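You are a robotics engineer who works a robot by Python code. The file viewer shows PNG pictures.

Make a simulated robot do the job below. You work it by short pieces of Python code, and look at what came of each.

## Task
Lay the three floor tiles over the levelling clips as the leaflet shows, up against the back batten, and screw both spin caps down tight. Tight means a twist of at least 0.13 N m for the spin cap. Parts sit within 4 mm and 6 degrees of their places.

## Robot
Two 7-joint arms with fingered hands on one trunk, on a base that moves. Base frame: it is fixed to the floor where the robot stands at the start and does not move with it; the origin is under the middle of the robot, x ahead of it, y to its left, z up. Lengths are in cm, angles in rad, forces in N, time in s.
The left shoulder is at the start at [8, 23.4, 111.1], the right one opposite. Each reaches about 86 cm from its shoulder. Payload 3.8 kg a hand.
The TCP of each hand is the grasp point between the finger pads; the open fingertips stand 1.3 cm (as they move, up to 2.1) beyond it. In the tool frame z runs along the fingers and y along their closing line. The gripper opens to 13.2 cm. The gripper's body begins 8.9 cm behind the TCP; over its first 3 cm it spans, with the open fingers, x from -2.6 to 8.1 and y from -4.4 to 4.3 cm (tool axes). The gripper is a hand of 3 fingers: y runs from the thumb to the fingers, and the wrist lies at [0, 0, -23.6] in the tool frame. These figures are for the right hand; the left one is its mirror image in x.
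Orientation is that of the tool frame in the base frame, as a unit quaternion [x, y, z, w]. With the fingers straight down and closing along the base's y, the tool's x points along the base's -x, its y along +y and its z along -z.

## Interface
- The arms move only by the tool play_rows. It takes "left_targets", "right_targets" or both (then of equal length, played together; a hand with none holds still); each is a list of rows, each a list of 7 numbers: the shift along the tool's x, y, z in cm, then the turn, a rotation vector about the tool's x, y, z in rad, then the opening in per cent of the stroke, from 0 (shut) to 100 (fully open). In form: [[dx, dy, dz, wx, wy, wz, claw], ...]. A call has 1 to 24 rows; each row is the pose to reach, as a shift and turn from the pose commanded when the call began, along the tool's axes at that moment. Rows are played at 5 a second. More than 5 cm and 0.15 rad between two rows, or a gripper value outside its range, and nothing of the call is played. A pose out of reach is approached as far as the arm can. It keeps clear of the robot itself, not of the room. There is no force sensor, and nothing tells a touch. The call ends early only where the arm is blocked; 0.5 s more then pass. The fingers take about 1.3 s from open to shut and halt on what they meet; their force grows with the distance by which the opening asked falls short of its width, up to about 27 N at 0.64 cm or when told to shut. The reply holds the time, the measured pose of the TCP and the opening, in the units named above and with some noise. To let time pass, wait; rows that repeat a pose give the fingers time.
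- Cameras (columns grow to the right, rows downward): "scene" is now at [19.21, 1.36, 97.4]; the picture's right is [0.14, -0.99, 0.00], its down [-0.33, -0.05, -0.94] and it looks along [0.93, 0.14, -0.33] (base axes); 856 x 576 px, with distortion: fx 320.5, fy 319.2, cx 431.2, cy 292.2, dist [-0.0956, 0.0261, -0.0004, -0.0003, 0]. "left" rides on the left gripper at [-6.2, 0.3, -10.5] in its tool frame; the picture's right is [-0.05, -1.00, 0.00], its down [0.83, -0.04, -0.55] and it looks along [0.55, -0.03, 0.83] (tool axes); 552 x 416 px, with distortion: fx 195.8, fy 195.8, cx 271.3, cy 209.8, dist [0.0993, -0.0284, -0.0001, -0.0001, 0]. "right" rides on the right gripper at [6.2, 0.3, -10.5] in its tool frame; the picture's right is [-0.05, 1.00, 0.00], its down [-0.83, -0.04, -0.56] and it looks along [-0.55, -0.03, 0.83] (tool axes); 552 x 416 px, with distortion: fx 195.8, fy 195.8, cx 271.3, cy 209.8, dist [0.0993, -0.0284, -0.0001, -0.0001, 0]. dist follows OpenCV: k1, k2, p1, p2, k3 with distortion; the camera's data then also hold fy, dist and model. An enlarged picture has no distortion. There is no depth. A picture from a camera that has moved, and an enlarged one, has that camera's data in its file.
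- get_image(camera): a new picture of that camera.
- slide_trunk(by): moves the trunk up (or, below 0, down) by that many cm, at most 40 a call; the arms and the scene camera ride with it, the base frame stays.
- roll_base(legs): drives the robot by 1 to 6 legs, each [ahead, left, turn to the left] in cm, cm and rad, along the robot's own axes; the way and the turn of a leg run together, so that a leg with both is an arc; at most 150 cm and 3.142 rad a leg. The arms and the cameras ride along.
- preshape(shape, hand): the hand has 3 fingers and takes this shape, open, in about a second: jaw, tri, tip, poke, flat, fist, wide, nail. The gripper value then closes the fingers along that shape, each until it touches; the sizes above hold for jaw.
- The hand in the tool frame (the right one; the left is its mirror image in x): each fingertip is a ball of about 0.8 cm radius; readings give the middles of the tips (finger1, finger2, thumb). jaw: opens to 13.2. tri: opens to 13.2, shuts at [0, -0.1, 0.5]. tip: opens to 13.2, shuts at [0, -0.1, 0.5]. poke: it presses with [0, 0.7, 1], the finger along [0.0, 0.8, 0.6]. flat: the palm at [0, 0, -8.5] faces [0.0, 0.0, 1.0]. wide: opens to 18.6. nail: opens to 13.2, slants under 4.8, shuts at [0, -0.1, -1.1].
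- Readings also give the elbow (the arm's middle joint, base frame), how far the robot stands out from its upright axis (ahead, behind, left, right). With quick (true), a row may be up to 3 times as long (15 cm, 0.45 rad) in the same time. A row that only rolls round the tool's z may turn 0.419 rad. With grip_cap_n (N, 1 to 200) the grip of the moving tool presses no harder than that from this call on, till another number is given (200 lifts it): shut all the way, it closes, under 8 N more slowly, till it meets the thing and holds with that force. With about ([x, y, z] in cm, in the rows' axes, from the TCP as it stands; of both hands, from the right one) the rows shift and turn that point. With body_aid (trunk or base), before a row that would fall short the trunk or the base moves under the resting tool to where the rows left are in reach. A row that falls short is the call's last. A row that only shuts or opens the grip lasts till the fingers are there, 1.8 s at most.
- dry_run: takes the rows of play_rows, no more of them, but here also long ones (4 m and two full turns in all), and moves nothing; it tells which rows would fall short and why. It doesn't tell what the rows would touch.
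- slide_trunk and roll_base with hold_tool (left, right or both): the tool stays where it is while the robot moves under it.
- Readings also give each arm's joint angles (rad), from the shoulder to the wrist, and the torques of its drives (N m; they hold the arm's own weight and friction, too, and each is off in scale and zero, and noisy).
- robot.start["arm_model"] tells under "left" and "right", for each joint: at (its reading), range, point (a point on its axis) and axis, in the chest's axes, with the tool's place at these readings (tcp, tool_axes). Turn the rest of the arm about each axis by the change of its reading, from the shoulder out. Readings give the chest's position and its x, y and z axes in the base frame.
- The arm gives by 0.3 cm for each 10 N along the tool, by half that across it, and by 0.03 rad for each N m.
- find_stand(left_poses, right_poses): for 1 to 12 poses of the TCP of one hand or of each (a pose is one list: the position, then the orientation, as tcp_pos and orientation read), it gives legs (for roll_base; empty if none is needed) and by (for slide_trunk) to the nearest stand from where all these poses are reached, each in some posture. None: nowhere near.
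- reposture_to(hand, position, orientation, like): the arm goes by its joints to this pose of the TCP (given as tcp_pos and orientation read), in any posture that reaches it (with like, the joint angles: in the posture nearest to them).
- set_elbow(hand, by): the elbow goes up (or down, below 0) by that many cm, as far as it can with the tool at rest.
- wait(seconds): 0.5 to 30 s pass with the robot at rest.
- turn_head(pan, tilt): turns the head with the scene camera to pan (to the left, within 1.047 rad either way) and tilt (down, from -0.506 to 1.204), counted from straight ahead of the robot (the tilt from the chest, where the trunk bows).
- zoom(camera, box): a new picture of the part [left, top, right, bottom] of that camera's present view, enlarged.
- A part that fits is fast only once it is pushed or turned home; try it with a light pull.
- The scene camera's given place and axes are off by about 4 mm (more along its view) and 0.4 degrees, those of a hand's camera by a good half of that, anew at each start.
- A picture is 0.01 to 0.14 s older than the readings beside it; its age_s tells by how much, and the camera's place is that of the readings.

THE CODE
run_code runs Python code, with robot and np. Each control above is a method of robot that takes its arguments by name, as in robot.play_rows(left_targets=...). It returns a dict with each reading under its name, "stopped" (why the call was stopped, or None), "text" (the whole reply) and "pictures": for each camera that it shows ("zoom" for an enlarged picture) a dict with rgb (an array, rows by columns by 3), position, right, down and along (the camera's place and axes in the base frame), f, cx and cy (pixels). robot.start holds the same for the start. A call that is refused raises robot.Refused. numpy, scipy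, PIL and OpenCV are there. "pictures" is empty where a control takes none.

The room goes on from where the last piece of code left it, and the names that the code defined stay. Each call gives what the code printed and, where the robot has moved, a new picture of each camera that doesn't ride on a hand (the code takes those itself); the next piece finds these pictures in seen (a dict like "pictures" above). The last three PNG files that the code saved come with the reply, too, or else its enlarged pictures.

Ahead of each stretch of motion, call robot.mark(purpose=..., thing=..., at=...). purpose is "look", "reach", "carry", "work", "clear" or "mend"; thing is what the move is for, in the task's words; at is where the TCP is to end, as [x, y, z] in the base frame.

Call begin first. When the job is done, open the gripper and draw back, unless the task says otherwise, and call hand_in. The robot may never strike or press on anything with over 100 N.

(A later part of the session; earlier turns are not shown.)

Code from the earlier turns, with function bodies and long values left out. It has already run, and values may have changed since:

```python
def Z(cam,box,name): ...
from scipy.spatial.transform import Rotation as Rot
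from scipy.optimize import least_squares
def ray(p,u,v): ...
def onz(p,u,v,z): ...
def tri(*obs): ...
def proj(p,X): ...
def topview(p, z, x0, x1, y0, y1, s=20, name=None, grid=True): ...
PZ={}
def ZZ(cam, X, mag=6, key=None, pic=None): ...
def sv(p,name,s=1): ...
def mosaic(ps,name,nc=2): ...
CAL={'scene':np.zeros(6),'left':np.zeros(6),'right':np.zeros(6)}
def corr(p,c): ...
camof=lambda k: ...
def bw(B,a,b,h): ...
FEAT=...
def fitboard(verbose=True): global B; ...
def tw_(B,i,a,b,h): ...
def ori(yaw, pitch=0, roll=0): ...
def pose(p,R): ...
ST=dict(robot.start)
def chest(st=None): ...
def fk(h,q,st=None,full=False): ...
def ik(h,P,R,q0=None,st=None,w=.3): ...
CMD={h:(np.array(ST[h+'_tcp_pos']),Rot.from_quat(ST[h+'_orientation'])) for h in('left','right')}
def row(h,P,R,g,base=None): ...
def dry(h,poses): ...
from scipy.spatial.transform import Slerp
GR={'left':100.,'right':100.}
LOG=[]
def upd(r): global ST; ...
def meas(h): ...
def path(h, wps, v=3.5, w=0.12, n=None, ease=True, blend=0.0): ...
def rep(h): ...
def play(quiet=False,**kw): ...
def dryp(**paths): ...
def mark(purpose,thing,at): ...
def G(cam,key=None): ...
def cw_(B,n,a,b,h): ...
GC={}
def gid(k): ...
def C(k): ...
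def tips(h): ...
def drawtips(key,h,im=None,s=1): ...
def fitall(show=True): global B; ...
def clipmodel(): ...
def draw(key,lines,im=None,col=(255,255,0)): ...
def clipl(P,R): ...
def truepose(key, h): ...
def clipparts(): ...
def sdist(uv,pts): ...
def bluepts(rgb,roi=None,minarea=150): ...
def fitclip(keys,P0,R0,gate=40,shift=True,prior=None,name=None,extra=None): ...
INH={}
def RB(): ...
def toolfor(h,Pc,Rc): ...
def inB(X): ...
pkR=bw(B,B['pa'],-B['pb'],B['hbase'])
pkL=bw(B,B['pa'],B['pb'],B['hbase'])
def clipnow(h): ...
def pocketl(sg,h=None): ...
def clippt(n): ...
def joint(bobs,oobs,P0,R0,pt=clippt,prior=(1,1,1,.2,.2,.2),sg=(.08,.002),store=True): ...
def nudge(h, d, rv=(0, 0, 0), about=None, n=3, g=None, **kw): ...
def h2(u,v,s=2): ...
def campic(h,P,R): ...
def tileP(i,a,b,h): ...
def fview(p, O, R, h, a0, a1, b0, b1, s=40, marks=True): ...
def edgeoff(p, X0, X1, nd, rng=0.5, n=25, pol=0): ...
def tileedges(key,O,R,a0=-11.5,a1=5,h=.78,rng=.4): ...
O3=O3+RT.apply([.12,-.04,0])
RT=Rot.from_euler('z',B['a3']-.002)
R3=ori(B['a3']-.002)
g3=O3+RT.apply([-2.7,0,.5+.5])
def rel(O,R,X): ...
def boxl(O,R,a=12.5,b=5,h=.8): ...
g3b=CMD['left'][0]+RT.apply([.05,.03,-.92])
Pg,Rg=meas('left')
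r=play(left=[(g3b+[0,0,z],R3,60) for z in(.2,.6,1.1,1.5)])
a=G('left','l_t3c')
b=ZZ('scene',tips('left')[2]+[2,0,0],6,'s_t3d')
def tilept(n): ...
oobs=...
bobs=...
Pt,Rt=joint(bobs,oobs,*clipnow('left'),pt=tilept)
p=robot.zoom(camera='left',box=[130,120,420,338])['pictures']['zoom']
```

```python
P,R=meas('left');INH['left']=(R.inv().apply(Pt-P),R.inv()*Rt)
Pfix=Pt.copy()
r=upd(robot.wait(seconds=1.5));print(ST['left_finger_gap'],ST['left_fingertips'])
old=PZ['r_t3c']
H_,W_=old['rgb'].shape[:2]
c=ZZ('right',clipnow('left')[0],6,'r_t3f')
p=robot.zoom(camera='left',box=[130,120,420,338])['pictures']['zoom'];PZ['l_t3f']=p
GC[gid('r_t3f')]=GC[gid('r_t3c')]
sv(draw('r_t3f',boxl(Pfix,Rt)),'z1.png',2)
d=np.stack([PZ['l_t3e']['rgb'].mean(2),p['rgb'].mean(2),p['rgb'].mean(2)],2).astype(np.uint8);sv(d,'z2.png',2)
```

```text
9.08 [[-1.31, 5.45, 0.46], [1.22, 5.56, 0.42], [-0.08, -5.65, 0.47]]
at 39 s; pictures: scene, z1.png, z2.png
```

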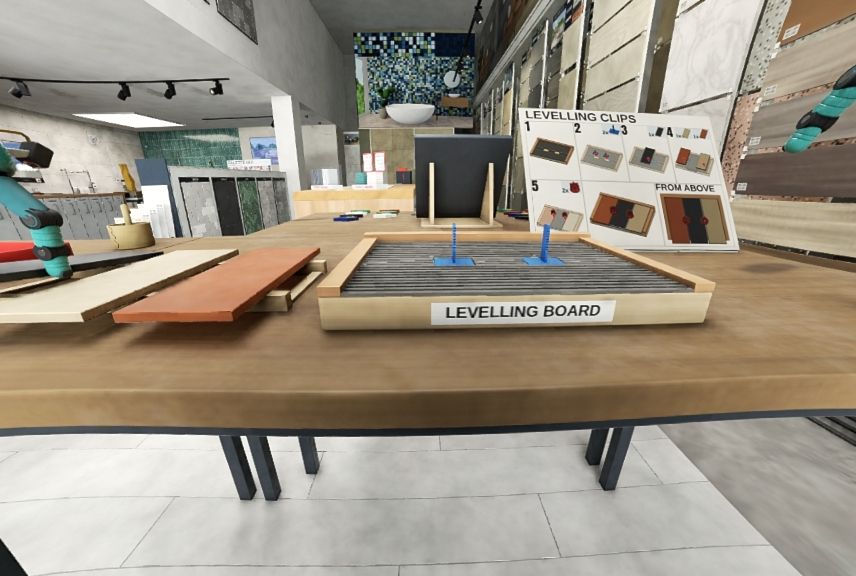

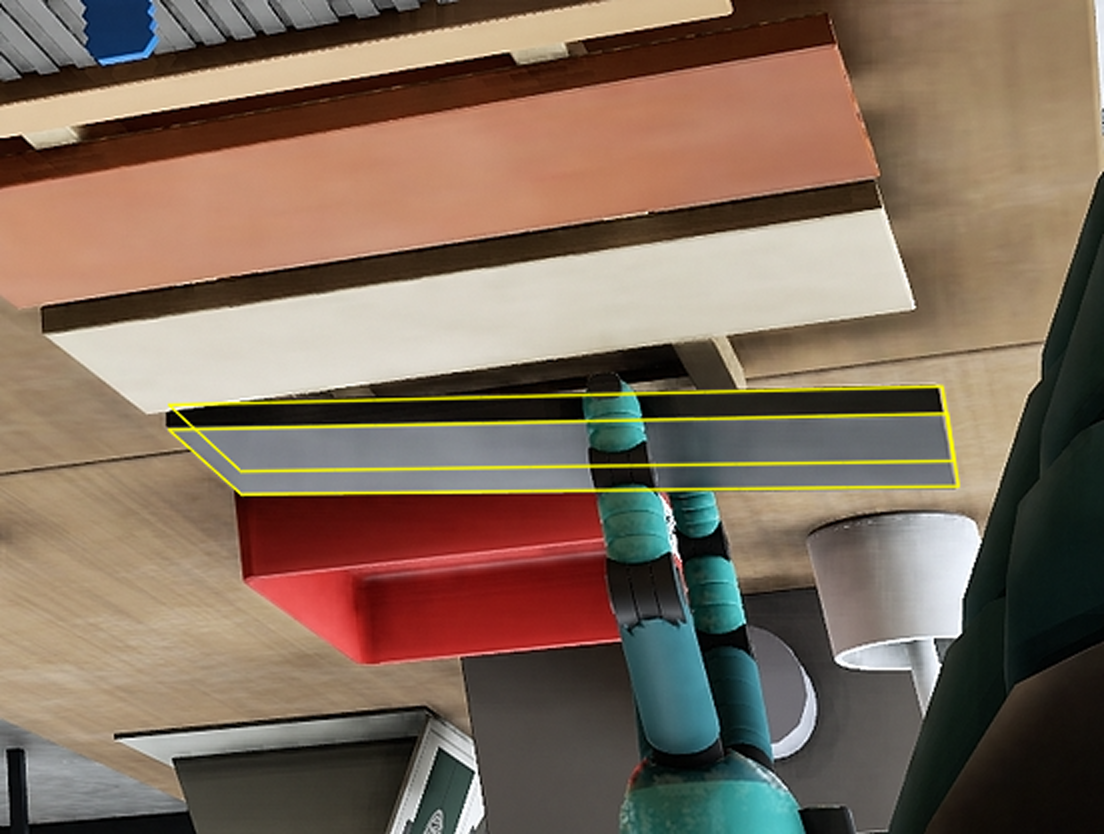

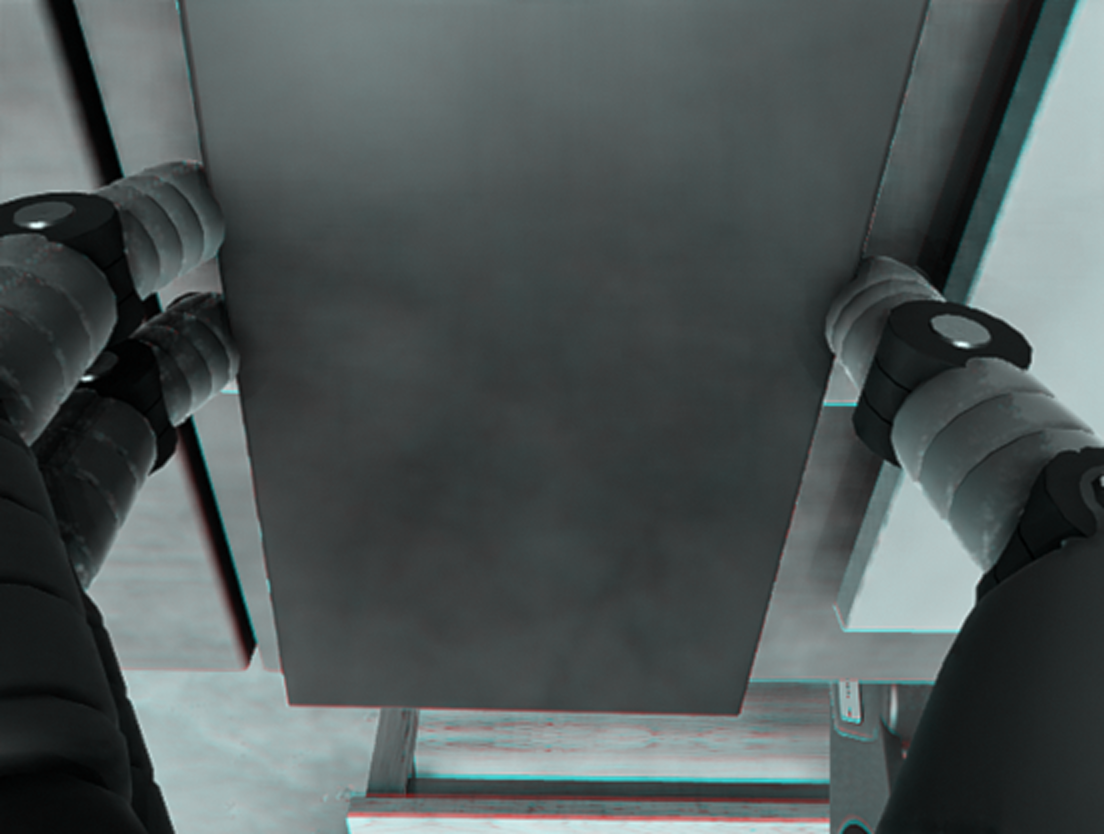

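```python
def tilefit(key,P0,R0,segs=None,prior=(.3,.3,.05,.01,.05,.05),cam=None,verbose=True):
    p=cam or C(key)
    segs=segs or [((-12,5),(-6,5),(0,1)),((0,5),(4,5),(0,1)),((-12,-5),(-6,-5),(0,-1)),((0,-5),(4,-5),(0,-1)),((-12.5,-4.5),(-12.5,4.5),(-1,0))]
    obs=[]
    for s0,s1,nd in segs:
        W=lambda s:P0+R0.apply([s[0],s[1],.78]);n=R0.apply([nd[0],nd[1],0])
        e,q=edgeoff(p,W(s0),W(s1),n,.45)
        obs.append((s0,s1,proj(p,[W(s0)+e[0]*n,W(s1)+e[1]*n])))
        if verbose: print(e,q,end=' ')
    return obs
pe=C('l_t3e');pf=dict(pe);pf['rgb']=PZ['l_t3f']['rgb']
o1=tilefit(None,Pt,Rt,cam=pe);print();o2=tilefit(None,Pt,Rt,cam=pf)
```

```text
[0.003 0.017] 0.005 [-0.44  -0.453] 0.004 [-0.025 -0.062] 0.004 [-0.08  -0.122] 0.01 [-0.183 -0.013] 0.007 
[0.014 0.021] 0.009 [-0.44  -0.453] 0.004 [-0.004 -0.05 ] 0.005 [-0.086 -0.127] 0.01 [-0.115  0.055] 0.005
at 39 s; pictures: none, as the robot has not moved
```

```python
a=ZZ('scene',(pkL+pkR)/2+[0,0,2],6,'s_st');sv(a,'z1.png',2)
c=ZZ('right',(pkL+pkR)/2+[0,0,2],6,'r_st');sv(c,'z2.png',2)
```

```text
at 39 s; pictures: z1.png, z2.png
```

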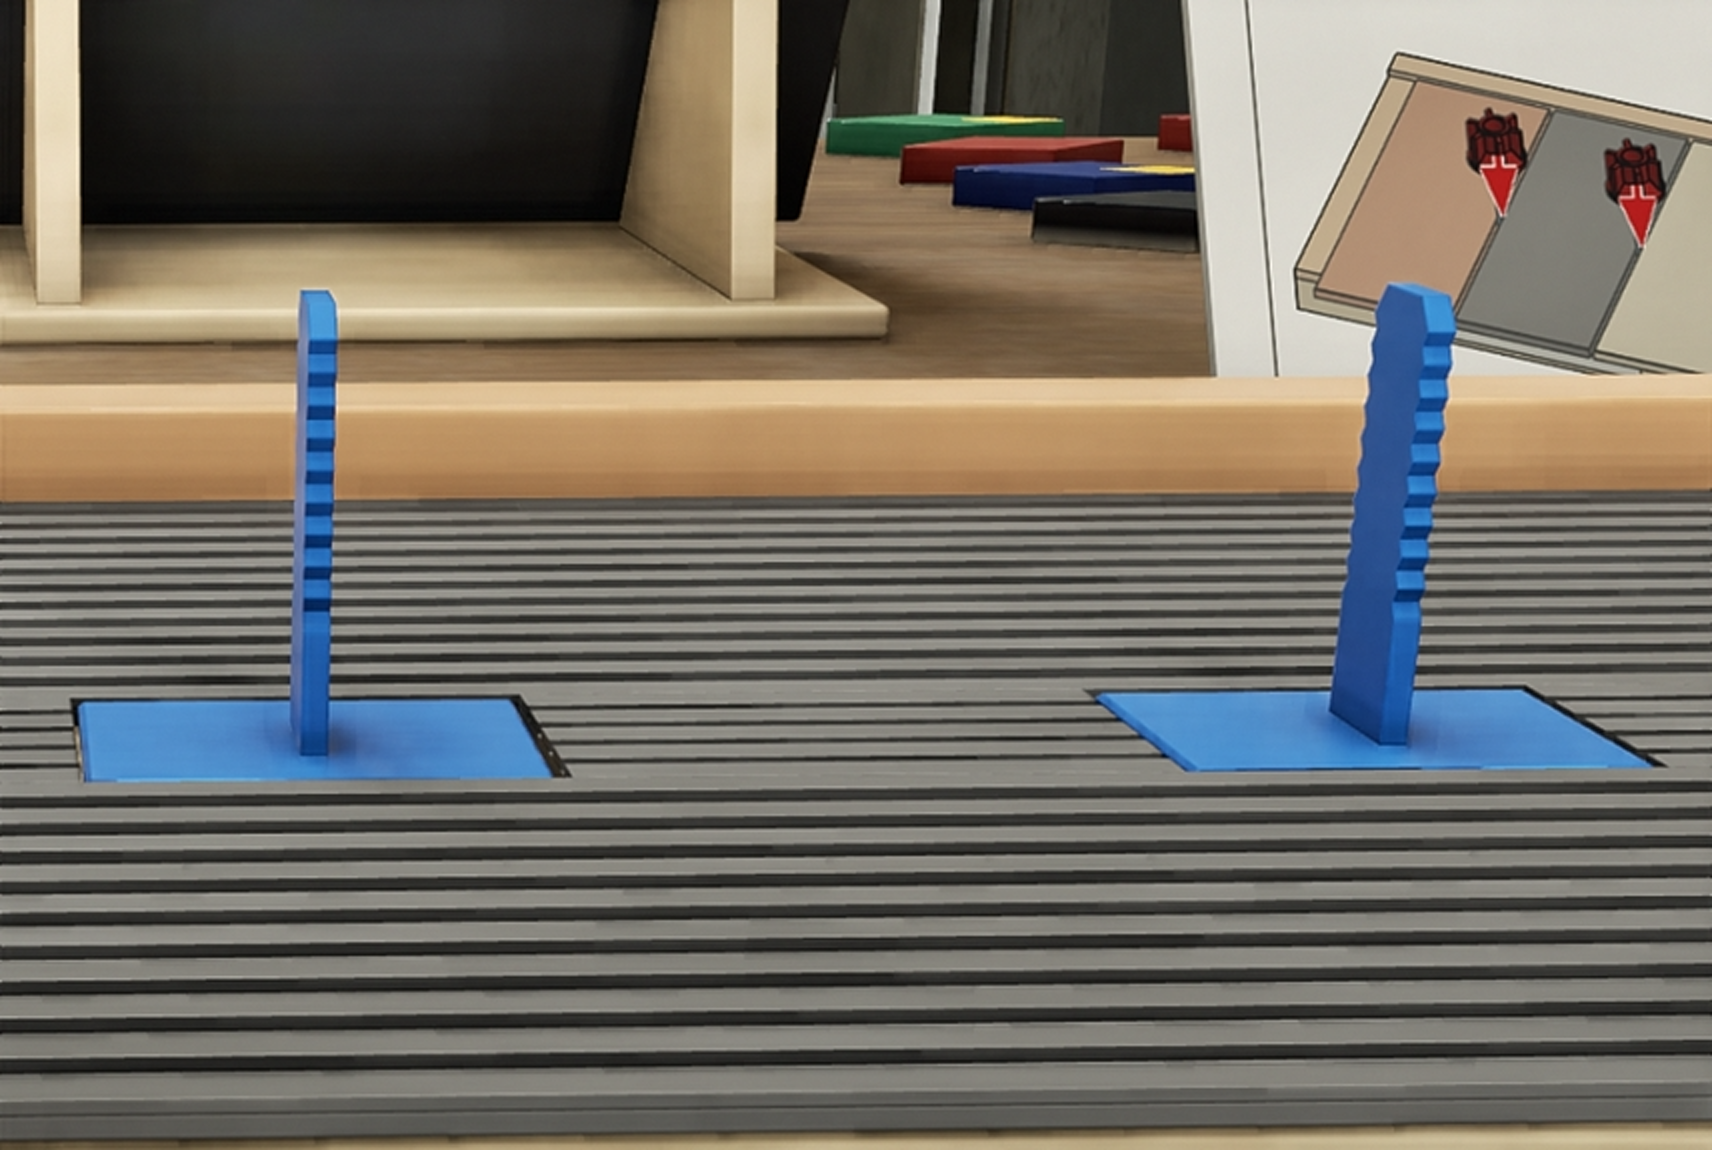

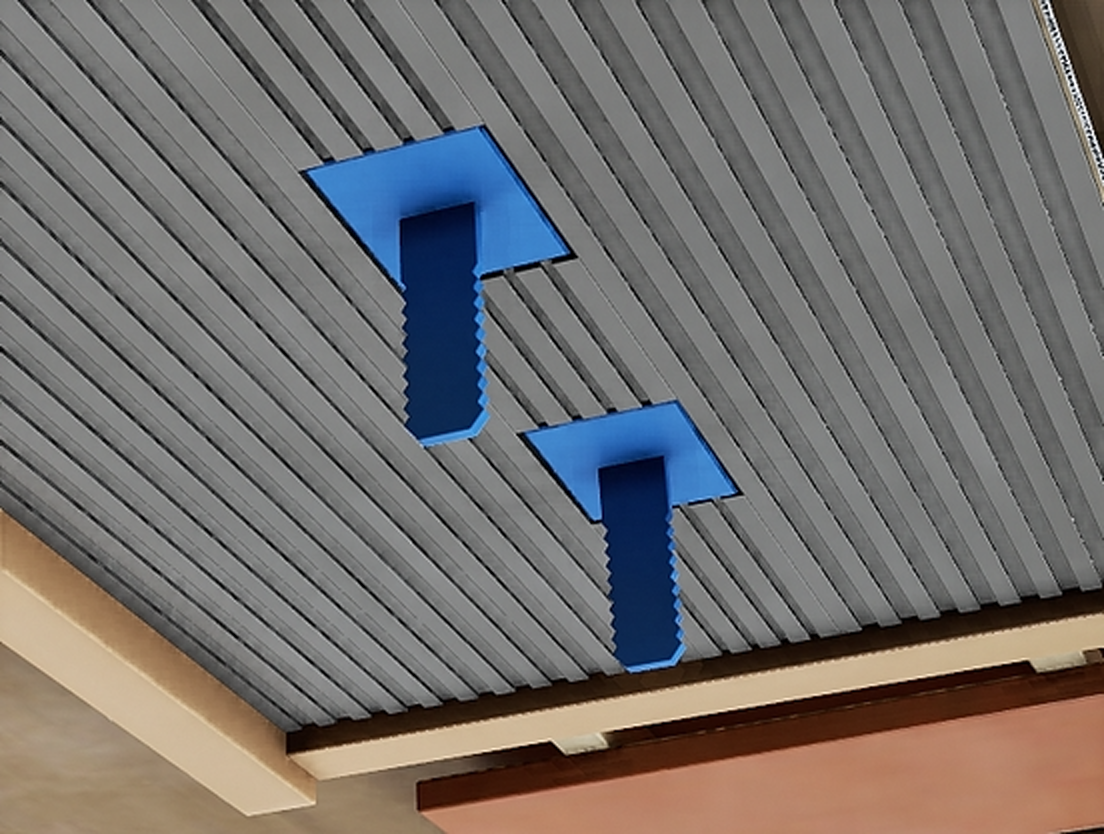

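```python
def reg(bobs,sg=(.08,.002)):
    import io,contextlib
    with contextlib.redirect_stdout(io.StringIO()) as f: joint(bobs,[],np.zeros(3),Rot.identity(),sg=sg)
    t=f.getvalue().split('\n');print(t[0],t[1][t[1].find('gc'):])
reg([('s_st',f,*h2(u,v)) for f,u,v in[('PLbl',69,698),('PLbr',519,694),('PLfr',573,777),('PLfl',79,782),('PRbl',1083,690),('PRbr',1534,686),('PRfr',1671,766)]]+[('r_st',f,*h2(u,v)) for f,u,v in[('PRbr',300,172),('PRfr',485,124),('PRfl',578,259),('PLbr',518,433),('PLfr',679,400),('PLfl',745,495),('BLs',287,753),('BLb',248,815)]])
def onplane(key,u,v,axis,val):
    o,d=ray(C(key),u,v);o=inB(o);d=RB().inv().apply(d);return o+d*(val-o[axis])/d[axis]
for n,(u,v) in dict(Lbl=(301,755),Lbr=(328,755),Rbl=(1380,744),Rbr=(1408,744),Ltl=(309,338),Ltr=(337,338),Rtl=(1426,332),Rtr=(1455,332)).items():
    print(n,onplane('s_st',*h2(u,v),0,9.88).round(3))
for n,(u,v,b) in dict(Rf=(474,203,-5.31),Rb=(400,220,-5.31),Lf=(664,456,5.05),Lb=(599,468,5.05)).items(): print(n,onplane('r_st',*h2(u,v),1,b).round(3))
def tileR(pitch=0,roll=0,yaw=0): return RB()*Rot.from_euler('ZYX',[yaw,pitch,roll])
Rh=tileR(.015,.15);Ph=bw(B,9.4,.2,7.55+.55+.75)
PT,RTl=toolfor('left',Ph,Rh);print(PT,ik('left',PT,RTl))
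P0_,R0_=CMD['left']
Rm=toolfor('left',Ph,tileR(.01,0,-.01))[1]
pl=path('left',[(P0_+[0,-1,4],Rm,60),(P0_*.7+PT*.3+[0,0,5.],Rm,60),(PT+[0,9,1.2],Slerp([0,1],Rot.concatenate([Rm,RTl]))(.6),60),(PT,RTl,60)],v=3.2,blend=1.3)
print(len(pl),dryp(left=pl)[:40])
cor=np.array([(a,b,0) for a in(-12.5,12.5) for b in(-5,5)])
for p,R,g in pl:
    Pq=p+R.apply(INH['left'][0]);Rq=R*INH['left'][1];q=inB(Pq+Rq.apply(cor));print(inB(Pq).round(1),q[:,2].round(1))
```

```text
[(('s_st', 'PRbr'), [-2.9, -0.2])] gc [0.033, -0.057, -0.024, -0.001, 0.001, -0.001, 0.026, 0.004, 0.088, -0.0, -0.001, 0.0]
Lbl [9.88  5.301 3.293]
Lbr [9.88  5.044 3.291]
Rbl [ 9.88  -5.071  3.305]
Rbr [ 9.88  -5.342  3.302]
Ltl [9.88  5.307 7.222]
Ltr [9.88 5.05 7.22]
Rtl [ 9.88  -5.042  7.213]
Rtr [ 9.88  -5.313  7.211]
Rf [ 9.87  -5.31   3.331]
Rb [11.239 -5.31   3.311]
Lf [9.807 5.05  3.336]
Lb [11.193  5.05   3.307]
[52.10292374 -1.58391261 94.95432085] (array([ 2.19,  0.53, -1.44,  1.34, -1.41,  1.67, -0.14]), 0.01)
23 every row is in reach
left fingertips at
[10.5 54.3  3.4] [4.4 4.4 2.4 2.4]
[10.5 54.1  4.5] [5.2 5.2 3.7 3.7]
[10.5 53.4  5.9] [6.2 6.2 5.5 5.5]
[10.4 51.7  7. ] [7.2 7.2 6.9 6.9]
[10.4 49.1  8. ] [8.1 8.1 7.9 7.9]
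[10.3 46.   8.6] [8.7 8.7 8.4 8.4]
[10.3 42.9  9.1] [9.2 9.2 9.  9. ]
[10.3 39.8  9.6] [9.7 9.7 9.4 9.4]
[10.3 36.7  9.9] [10.  10.   9.7  9.8]
[10.4 33.5 10. ] [10.  10.2  9.8  9.9]
[10.4 30.4 10. ] [10.  10.2  9.7 10. ]
[10.5 27.3 10. ] [10.  10.3  9.7 10. ]
[10.6 24.1 10. ] [ 9.9 10.4  9.6 10.1]
[10.7 21.  10. ] [ 9.9 10.4  9.6 10.1]
[10.7 17.8 10. ] [ 9.9 10.5  9.6 10.2]
[10.8 14.7 10. ] [ 9.8 10.6  9.5 10.2]
[10.8 11.6 10. ] [ 9.8 10.6  9.4 10.3]
[10.7  8.5  9.9] [ 9.6 10.5  9.2 10.2]
[10.3  5.5  9.6] [ 9.2 10.3  8.8 10. ]
[9.9 3.2 9.3] [ 8.8 10.1  8.4  9.7]
[9.6 1.5 9. ] [8.5 9.9 8.1 9.5]
[9.5 0.5 8.9] [8.3 9.8 8.  9.4]
[9.4 0.2 8.8] [8.3 9.8 7.9 9.4]
at 39 s; pictures: scene
```

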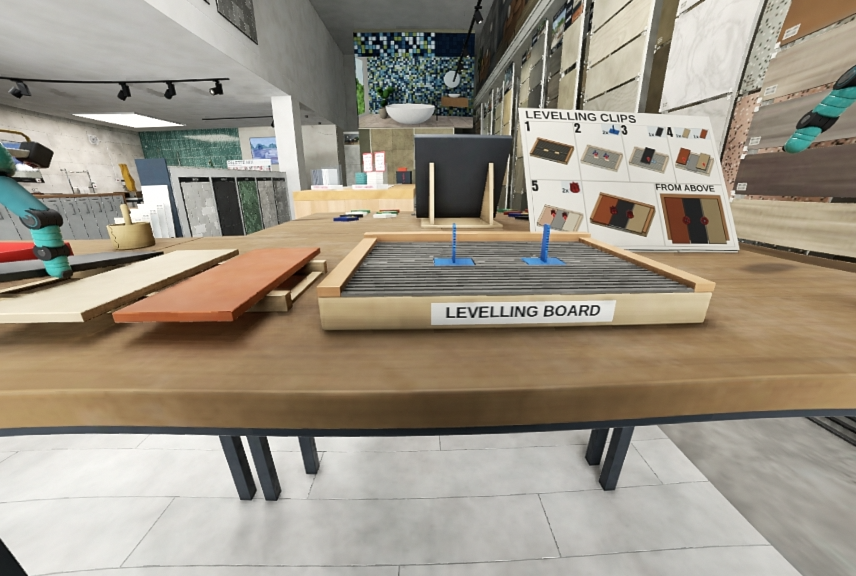

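```python
mark('carry','black floor tile',PT)
r=play(left=pl)
Pt,Rt=clipnow('left');print(inB(Pt).round(2),ST['left_fingertips'])
b=ZZ('scene',Pt+Rt.apply([-6,0,-2]),2.6,'s_b1');c=ZZ('right',Pt+[0,0,-2],3.2,'r_b1')
p=robot.zoom(camera='left',box=[100,60,450,324])['pictures']['zoom'];PZ['l_b1']=p
sv(draw('s_b1',boxl(Pt,Rt)),'z1.png',1.5);sv(c,'z2.png',2);sv(p,'z3.png',1.5)
```

```text
left tcp [52.31 -1.69 94.87] err [ 0.21 -0.11 -0.08] [0.    0.002 0.   ] gap 9.07 q [2.091, 0.506, -1.286, 1.333, -1.534, 1.778, -0.129]
[9.58 0.06 8.76] [[-1.31, 5.45, 0.46], [1.22, 5.56, 0.42], [-0.08, -5.65, 0.47]]
at 44 s; pictures: scene, z1.png, z2.png, z3.png
```

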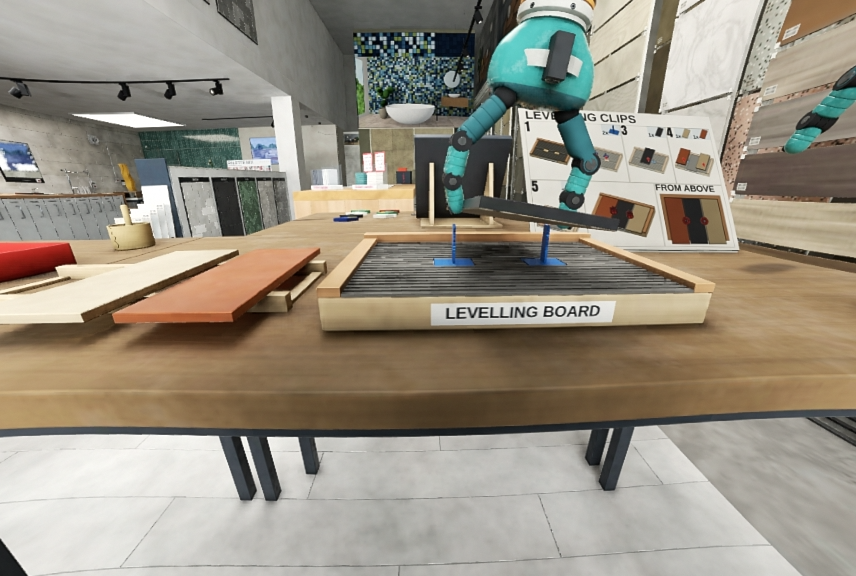

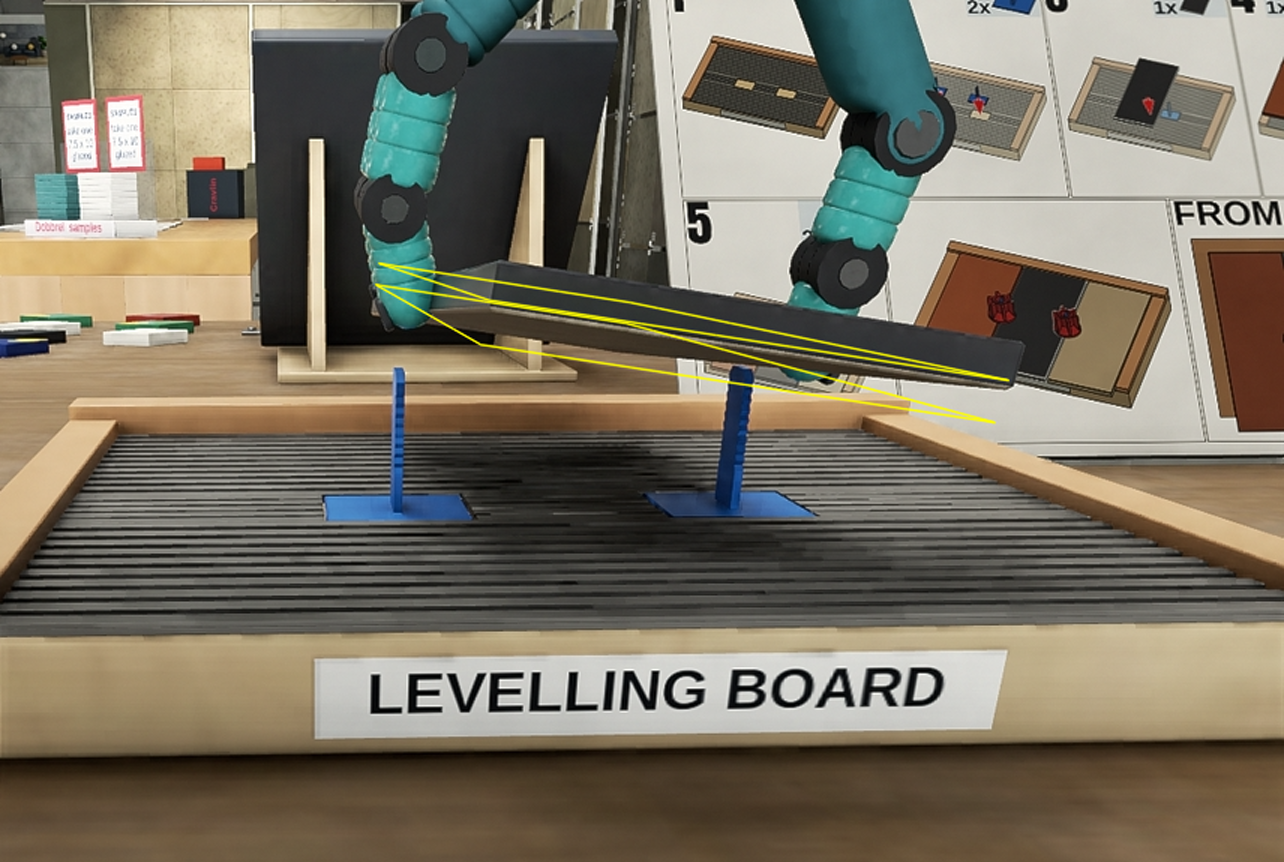

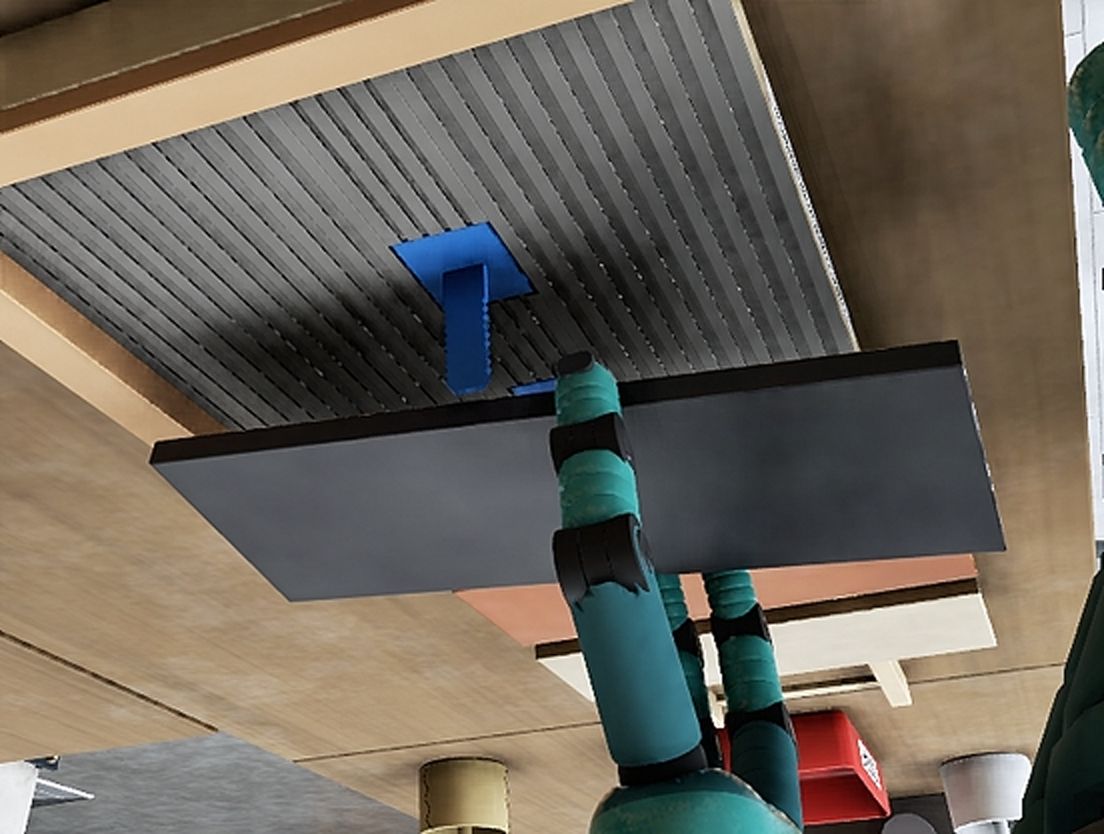

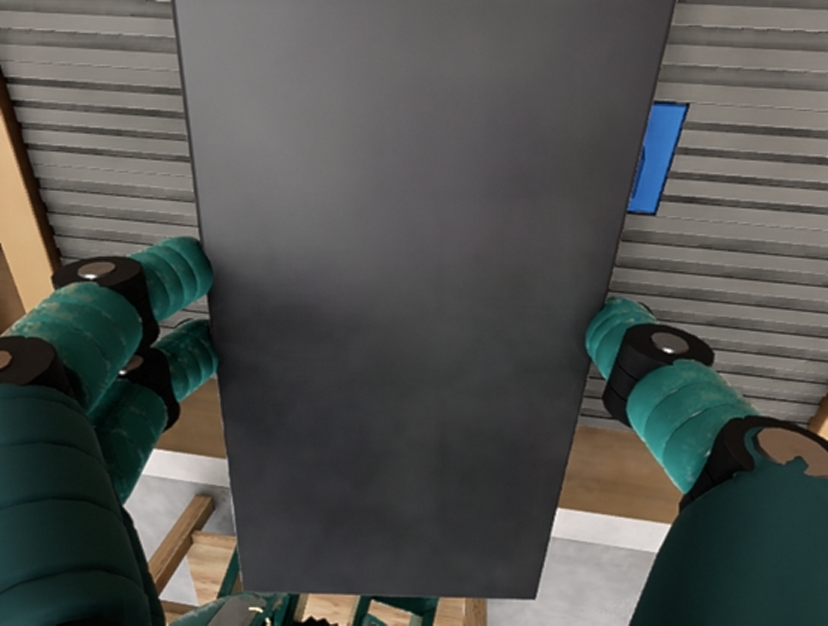

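```python
def joint(bobs,oobs,P0,R0,pt=tilept,lobs=[],blobs=[],prior=(1,1,1,.2,.2,.2),sg=(.08,.002),store=True):
    keys=sorted({o[0] for o in bobs+oobs+lobs+blobs});gs=sorted({gid(k) for k in keys})
    def ld(cam,X0,X1,uv):
        a,b=proj(cam,[X0,X1]);n=np.array([b[1]-a[1],a[0]-b[0]]);return list((uv-a)@n/np.linalg.norm(n))
    def res(x,sh=False):
        P=P0+x[:3];R=Rot.from_rotvec(x[3:6])*R0;gc=dict(zip(gs,x[6:].reshape(-1,6)));r=[]
        cams={k:corr(PZ[k],CAL[camof(k)]+gc[gid(k)]) for k in keys}
        for k,f,u,v in bobs: r+=list((proj(cams[k],FEAT[f](B))[0]-[u,v])/1.2)
        for k,f,u,v in oobs: r+=list((proj(cams[k],P+R.apply(pt(f)))[0]-[u,v])/1.2)
        for k,(X0,X1),uv in lobs: r+=list(np.array(ld(cams[k],P+R.apply(X0),P+R.apply(X1),uv))/1.2)
        for k,(X0,X1),uv in blobs: r+=list(np.array(ld(cams[k],bw(B,*X0),bw(B,*X1),uv))/1.2)
        if sh: print([(o[:2],(np.array(r[2*i:2*i+2])*1.2).round(1).tolist()) for i,o in enumerate(bobs+oobs+lobs+blobs) if np.abs(r[2*i:2*i+2]).max()>1.5])
        r+=list(x[:6]/np.array(prior))
        for g in gs: r+=list(gc[g]/np.array([sg[0]]*3+[sg[1]]*3))
        return np.array(r)
    s=least_squares(res,np.zeros(6+6*len(gs)),loss='soft_l1',f_scale=2,x_scale='jac');res(s.x,True)
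    if store:
        for g,c in zip(gs,s.x[6:].reshape(-1,6)): GC[g]=c
    sd=np.sqrt(np.diag(np.linalg.pinv(s.jac.T@s.jac)))
    P=P0+s.x[:3];R=Rot.from_rotvec(s.x[3:6])*R0
    print('in board',inB(P).round(3),'ypr',(RB().inv()*R).as_euler('ZYX').round(4),'sd',sd[:6].round(3),'gc',s.x[6:].round(3).tolist())
    return P,R
def lines(key,P,R,segs,rng=.2):
    out=[];p=C(key)
    for X0,X1,nd in segs:
        W0,W1,n=P+R.apply(X0),P+R.apply(X1),R.apply(nd)
        e,q=edgeoff(p,W0,W1,n,rng);print(key,X0,X1,e,q)
        if q<.03 and np.abs(e).max()<rng-.04: out.append((key,(X0,X1),proj(p,[W0+e[0]*n,W1+e[1]*n])))
    return out
def pts(key,s,L): return [(key,f,*h2(u,v,s)) for f,u,v in L]
bobs=pts('s_b1',1.5,[('BLb',79,398),('BLs',118,421),('BRs',863,417),('PLbl',320,495),('PLfr',477,518),('PRbl',640,492),('PRfr',819,516)])+pts('r_b1',2,[('PRbr',390,246),('PRfr',490,221),('PRfl',537,293)])+pts('l_b1',1.5,[('PRbr',691,102),('PRfr',657,215)])
oobs=pts('s_b1',1.5,[('FLt',500,260),('FLb',493,305),('FRt',1024,342),('FRb',1012,386)])+pts('r_b1',2,[('BRb',155,441),('BRt',149,462),('BLt',290,601),('FRb',958,340),('FRt',962,365),('FLt',1006,550)])+pts('l_b1',1.5,[('FLt',245,592),('FRt',536,599)])
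Pt,Rt=joint(bobs,oobs,*clipnow('left'))
LSEG=[((-12,5,.78),(-6,5,.78),(0,1,0)),((0,5,.78),(3.5,5,.78),(0,1,0)),((-12,-5,.78),(-6,-5,.78),(0,1,0)),((-.5,-5,.78),(3.5,-5,.78),(0,1,0))]
lobs=lines('l_b1',Pt,Rt,LSEG)
Pt,Rt=joint(bobs,oobs,Pt,Rt,lobs=lobs)
print('tips',rel(Pt,Rt,tips('left')).round(2).tolist())
def edgesat(Pt,Rt,a=10.5):
    out={}
    for n,(b,h) in dict(Lb=(5,0),Lt=(5,.8),Rb=(-5,0),Rt=(-5,.8)).items():
        X0,X1=inB(Pt+Rt.apply([[-12.5,b,h],[12.5,b,h]]));t=(a-X0[0])/(X1[0]-X0[0]);out[n]=(X0+t*(X1-X0))[1:].round(3).tolist()
    return out
print(edgesat(Pt,Rt))
b=ZZ('scene',tips('left')[0]+[0,-2,0],6,'s_b1z');sv(draw('s_b1z',boxl(Pt,Rt)),'z1.png')
```

```text
[]
in board [9.397 0.081 8.532] ypr [0.0143 0.0921 0.1513] sd [0.046 0.049 0.043 0.003 0.003 0.004] gc [-0.065, 0.037, 0.073, -0.001, -0.001, 0.001, 0.031, -0.001, 0.001, -0.0, 0.001, -0.001, 0.002, 0.015, -0.046, 0.0, -0.0, -0.001]
l_b1 (-12, 5, 0.78) (-6, 5, 0.78) [0.112 0.015] 0.018
l_b1 (0, 5, 0.78) (3.5, 5, 0.78) [0.048 0.032] 0.012
l_b1 (-12, -5, 0.78) (-6, -5, 0.78) [0.066 0.039] 0.005
l_b1 (-0.5, -5, 0.78) (3.5, -5, 0.78) [0.018 0.011] 0.007
[]
in board [9.397 0.088 8.534] ypr [0.014  0.0919 0.1515] sd [0.042 0.03  0.037 0.003 0.003 0.002] gc [-0.047, 0.035, 0.092, -0.001, -0.001, 0.0, 0.031, -0.001, 0.0, -0.001, 0.001, -0.001, -0.009, 0.015, -0.041, 0.0, -0.0, -0.001]
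tips [[-1.22, 5.58, 0.91], [-3.72, 5.69, 0.54], [-2.43, -5.52, 0.68]]
{'Lb': [5.047, 9.184], 'Lt': [4.926, 9.979], 'Rb': [-4.84, 7.681], 'Rt': [-4.961, 8.475]}
at 44 s; pictures: z1.png
```

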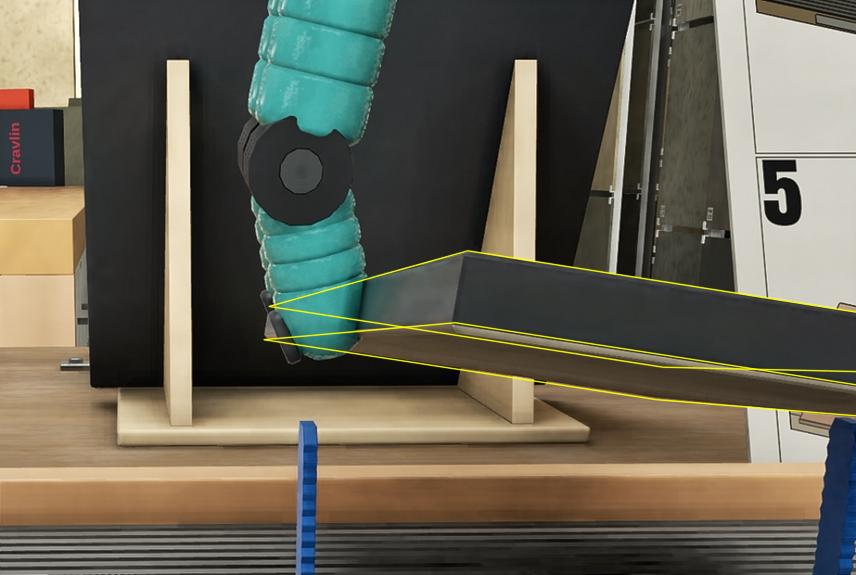

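```python
def moverows(h,Pt,Rt,steps,g=None):
    # steps: (pivot in object frame, pivot place in board frame, object rotation) -> tool rows, relative to what is commanded now
    P,R=CMD[h];out=[]
    for piv,X,Rn in steps:
        D=Rn*Rt.inv();X0=Pt+Rt.apply(piv)
        out.append((bw(B,*X)+D.apply(P-X0),D*R,GR[h] if g is None else g))
    return out
piv=np.array([1.05,0,.4]);print(inB(Pt+Rt.apply(piv)).round(3))
a0,b0,h0=inB(Pt+Rt.apply(piv))
steps=[(piv,(a0,b,h),tileR(p,ro,y)) for b,h,p,ro,y in[(b0,h0-.35,.085,.1515,.010),(b0-.03,h0-.9,.072,.1515,.005),(-.06,h0-1.35,.06,.1515,0),(-.065,h0-1.7,.05,.1515,0),(-.065,h0-1.95,.05,.1515,0)]]
mark('carry','black floor tile',bw(B,7.9,0,4.5))
r=play(left=moverows('left',Pt,Rt,steps))
Rt=steps[-1][2];Pt=bw(B,*steps[-1][1])-Rt.apply(piv);print(edgesat(Pt,Rt))
b=ZZ('scene',Pt+Rt.apply([-6,0,-1]),2.6,'s_b2');c=ZZ('right',Pt+[0,0,-1.5],3.2,'r_b2')
p=robot.zoom(camera='left',box=[100,60,450,324])['pictures']['zoom'];PZ['l_b2']=p
sv(b,'z1.png',1.5);sv(c,'z2.png',2);sv(p,'z3.png',1.5)
```

```text
[10.479  0.043  8.832]
left tcp [52.21 -1.74 92.72] err [ 0.14 -0.09 -0.13] [0.001 0.    0.003] gap 9.07 q [2.065, 0.51, -1.311, 1.391, -1.585, 1.737, -0.096]
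{'Lb': [4.938, 7.24], 'Lt': [4.817, 8.032], 'Rb': [-4.947, 5.729], 'Rt': [-5.068, 6.521]}
at 45 s; pictures: scene, z1.png, z2.png, z3.png
```

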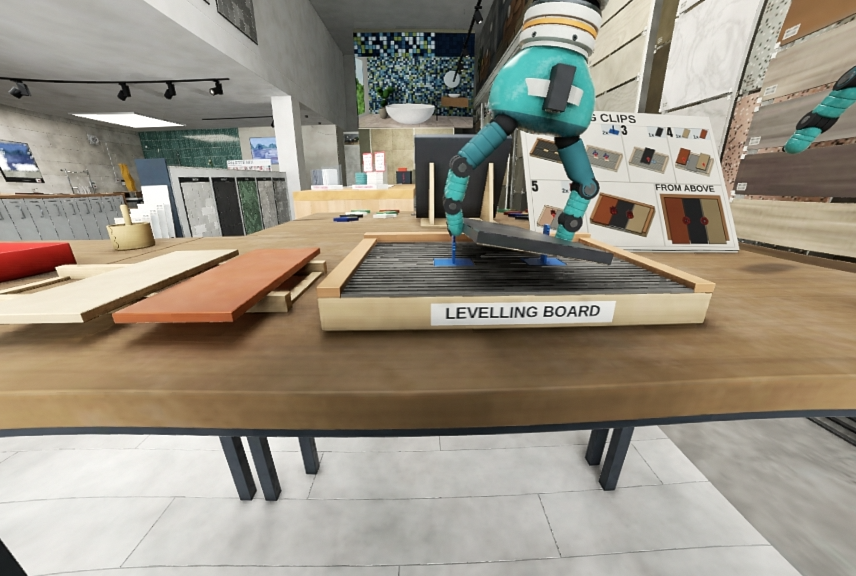

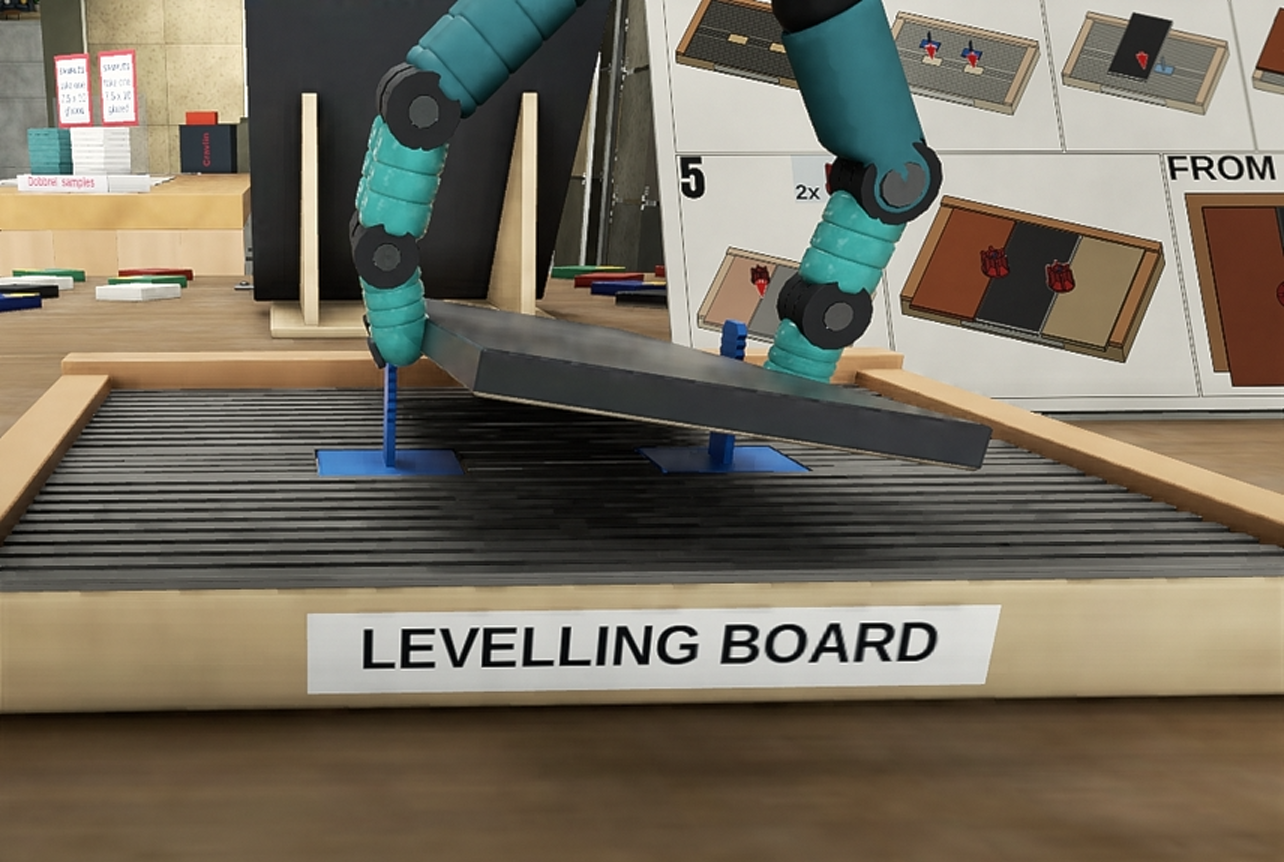

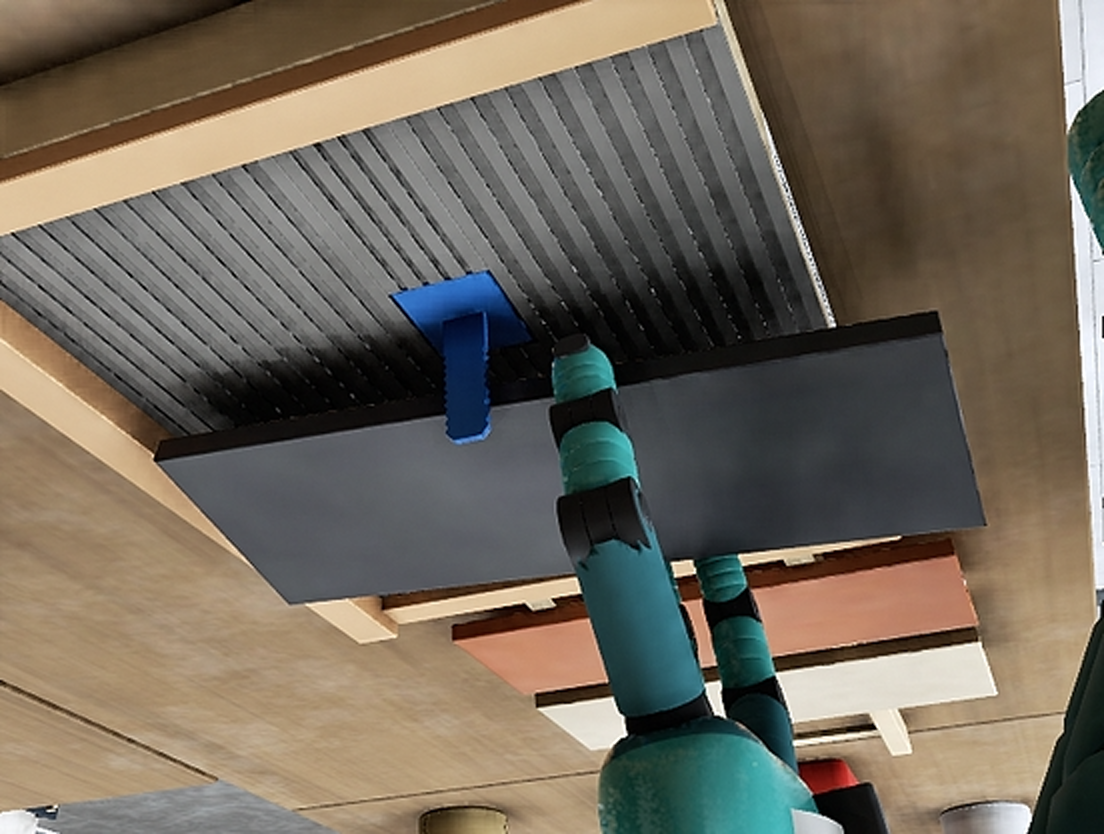

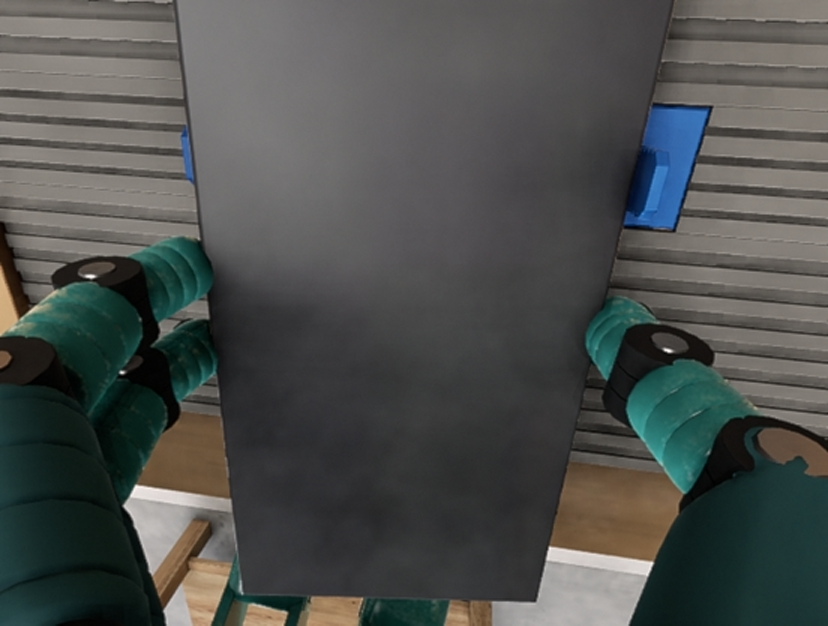

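```python
bobs=pts('s_b2',1.5,[('BLb',70,353),('BLs',109,375),('BRs',856,371),('PLbl',313,450),('PLfr',468,473),('PRfr',812,470)])+pts('r_b2',2,[('PRbr',389,294),('PRfr',489,269),('PRfl',535,341),('BLb',360,644)])+pts('l_b2',1.5,[('PRbr',713,105),('PRfr',676,232)])
oobs=pts('s_b2',1.5,[('FLt',483,349),('FLb',474,392),('FRt',992,428),('FRb',980,470)])+pts('r_b2',2,[('BRb',160,440),('BRt',153,459),('BLt',289,604),('FRb',936,310),('FRt',941,333),('FLt',987,526)])+pts('l_b2',1.5,[('FLt',244,594),('FRt',537,601)])
Pt,Rt=joint(bobs,oobs,Pt,Rt)
lobs=lines('l_b2',Pt,Rt,LSEG)
Pt,Rt=joint(bobs,oobs,Pt,Rt,lobs=lobs)
print(edgesat(Pt,Rt))
a=ZZ('left',bw(B,10.5,5.1,7.5),6,'l_b2L');b=ZZ('left',bw(B,10.5,-5.1,7),6,'l_b2R')
stem=lambda b0,b1:[[bw(B,a,b,7.55) for a,b in((10.05,b0),(10.95,b0),(10.95,b1),(10.05,b1),(10.05,b0))]]
mosaic([draw('l_b2L',stem(5.047,5.305)),draw('l_b2R',stem(-5.055,-5.32))],'z1.png')
```

```text
[(('r_b2', 'PRfl'), [1.9, 0.4])]
in board [9.34  0.04  6.478] ypr [0.0045 0.0627 0.1573] sd [0.043 0.05  0.043 0.003 0.003 0.004] gc [-0.029, 0.043, 0.031, -0.001, -0.0, -0.0, 0.056, -0.01, -0.003, -0.0, 0.001, -0.001, 0.01, -0.0, -0.0, -0.0, 0.0, -0.0]
l_b2 (-12, 5, 0.78) (-6, 5, 0.78) [0.036 0.055] 0.011
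l_b2 (0, 5, 0.78) (3.5, 5, 0.78) [ 0.051 -0.082] 0.017
l_b2 (-12, -5, 0.78) (-6, -5, 0.78) [0.065 0.028] 0.004
l_b2 (-0.5, -5, 0.78) (3.5, -5, 0.78) [ 0.013 -0.036] 0.026
[(('r_b2', 'PRfl'), [1.9, 0.5]), (('l_b2', ((0, 5, 0.78), (3.5, 5, 0.78))), [1.6, -2.2])]
in board [9.337 0.027 6.48 ] ypr [0.0023 0.0625 0.1575] sd [0.04  0.03  0.037 0.003 0.003 0.002] gc [-0.026, 0.049, 0.034, -0.001, 0.0, -0.001, 0.058, -0.012, -0.015, -0.0, 0.001, -0.001, -0.004, -0.0, -0.003, -0.0, 0.001, -0.0]
{'Lb': [4.968, 7.192], 'Lt': [4.842, 7.984], 'Rb': [-4.908, 5.622], 'Rt': [-5.034, 6.414]}
z1.png cell 552 417
at 45 s; pictures: z1.png
```

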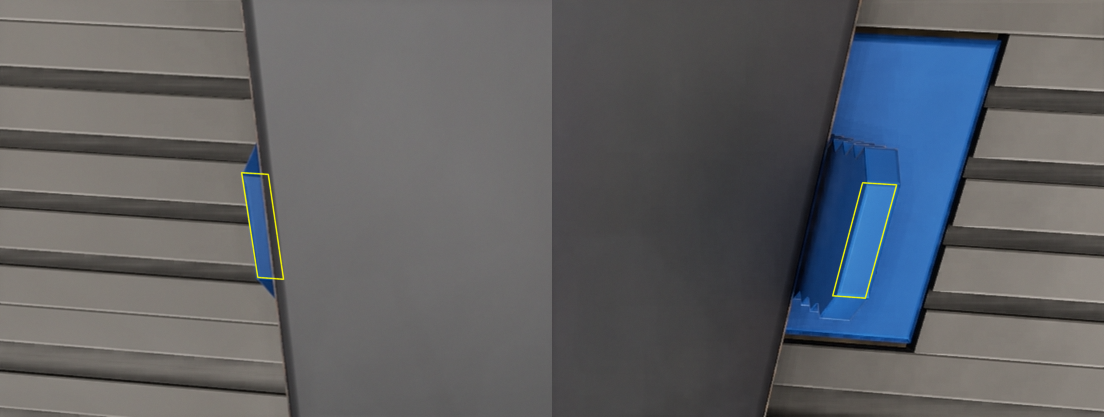

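```python
a0,b0,h0=inB(Pt+Rt.apply(piv));print(a0,b0,h0)
steps=[(piv,(a0+da,b,h),tileR(p,ro,y)) for da,b,h,p,ro,y in[(0,-.025,h0-.4,.06,.11,.001),(0,-.015,h0-1.0,.055,.055,0),(0.05,-.01,h0-1.6,.05,.01,0),(.1,-.01,h0-2.1,.04,0,0),(.15,-.01,4.35,.035,0,0),(.2,-.01,4.12,.03,0,0)]]
r=play(left=moverows('left',Pt,Rt,steps))
Rt=steps[-1][2];Pt=bw(B,*steps[-1][1])-Rt.apply(piv);print(edgesat(Pt,Rt))
b=ZZ('scene',Pt+Rt.apply([-7,0,0]),2.6,'s_b3');c=ZZ('right',Pt+[0,0,0],3.2,'r_b3')
p=robot.zoom(camera='left',box=[100,60,450,324])['pictures']['zoom'];PZ['l_b3']=p
sv(b,'z1.png',1.5);sv(c,'z2.png',2);sv(p,'z3.png',1.5)
```

```text
10.409391547847878 -0.033204130091418156 6.808624449907782
left tcp [52.3  -1.56 90.03] err [ 0.09 -0.1   0.02] [ 0.    -0.001  0.   ] gap 9.07 q [1.97, 0.616, -1.286, 1.567, -1.669, 1.578, -0.019]
{'Lb': [4.99, 3.723], 'Lt': [4.99, 4.523], 'Rb': [-5.01, 3.723], 'Rt': [-5.01, 4.523]}
at 47 s; pictures: scene, z1.png, z2.png, z3.png
```

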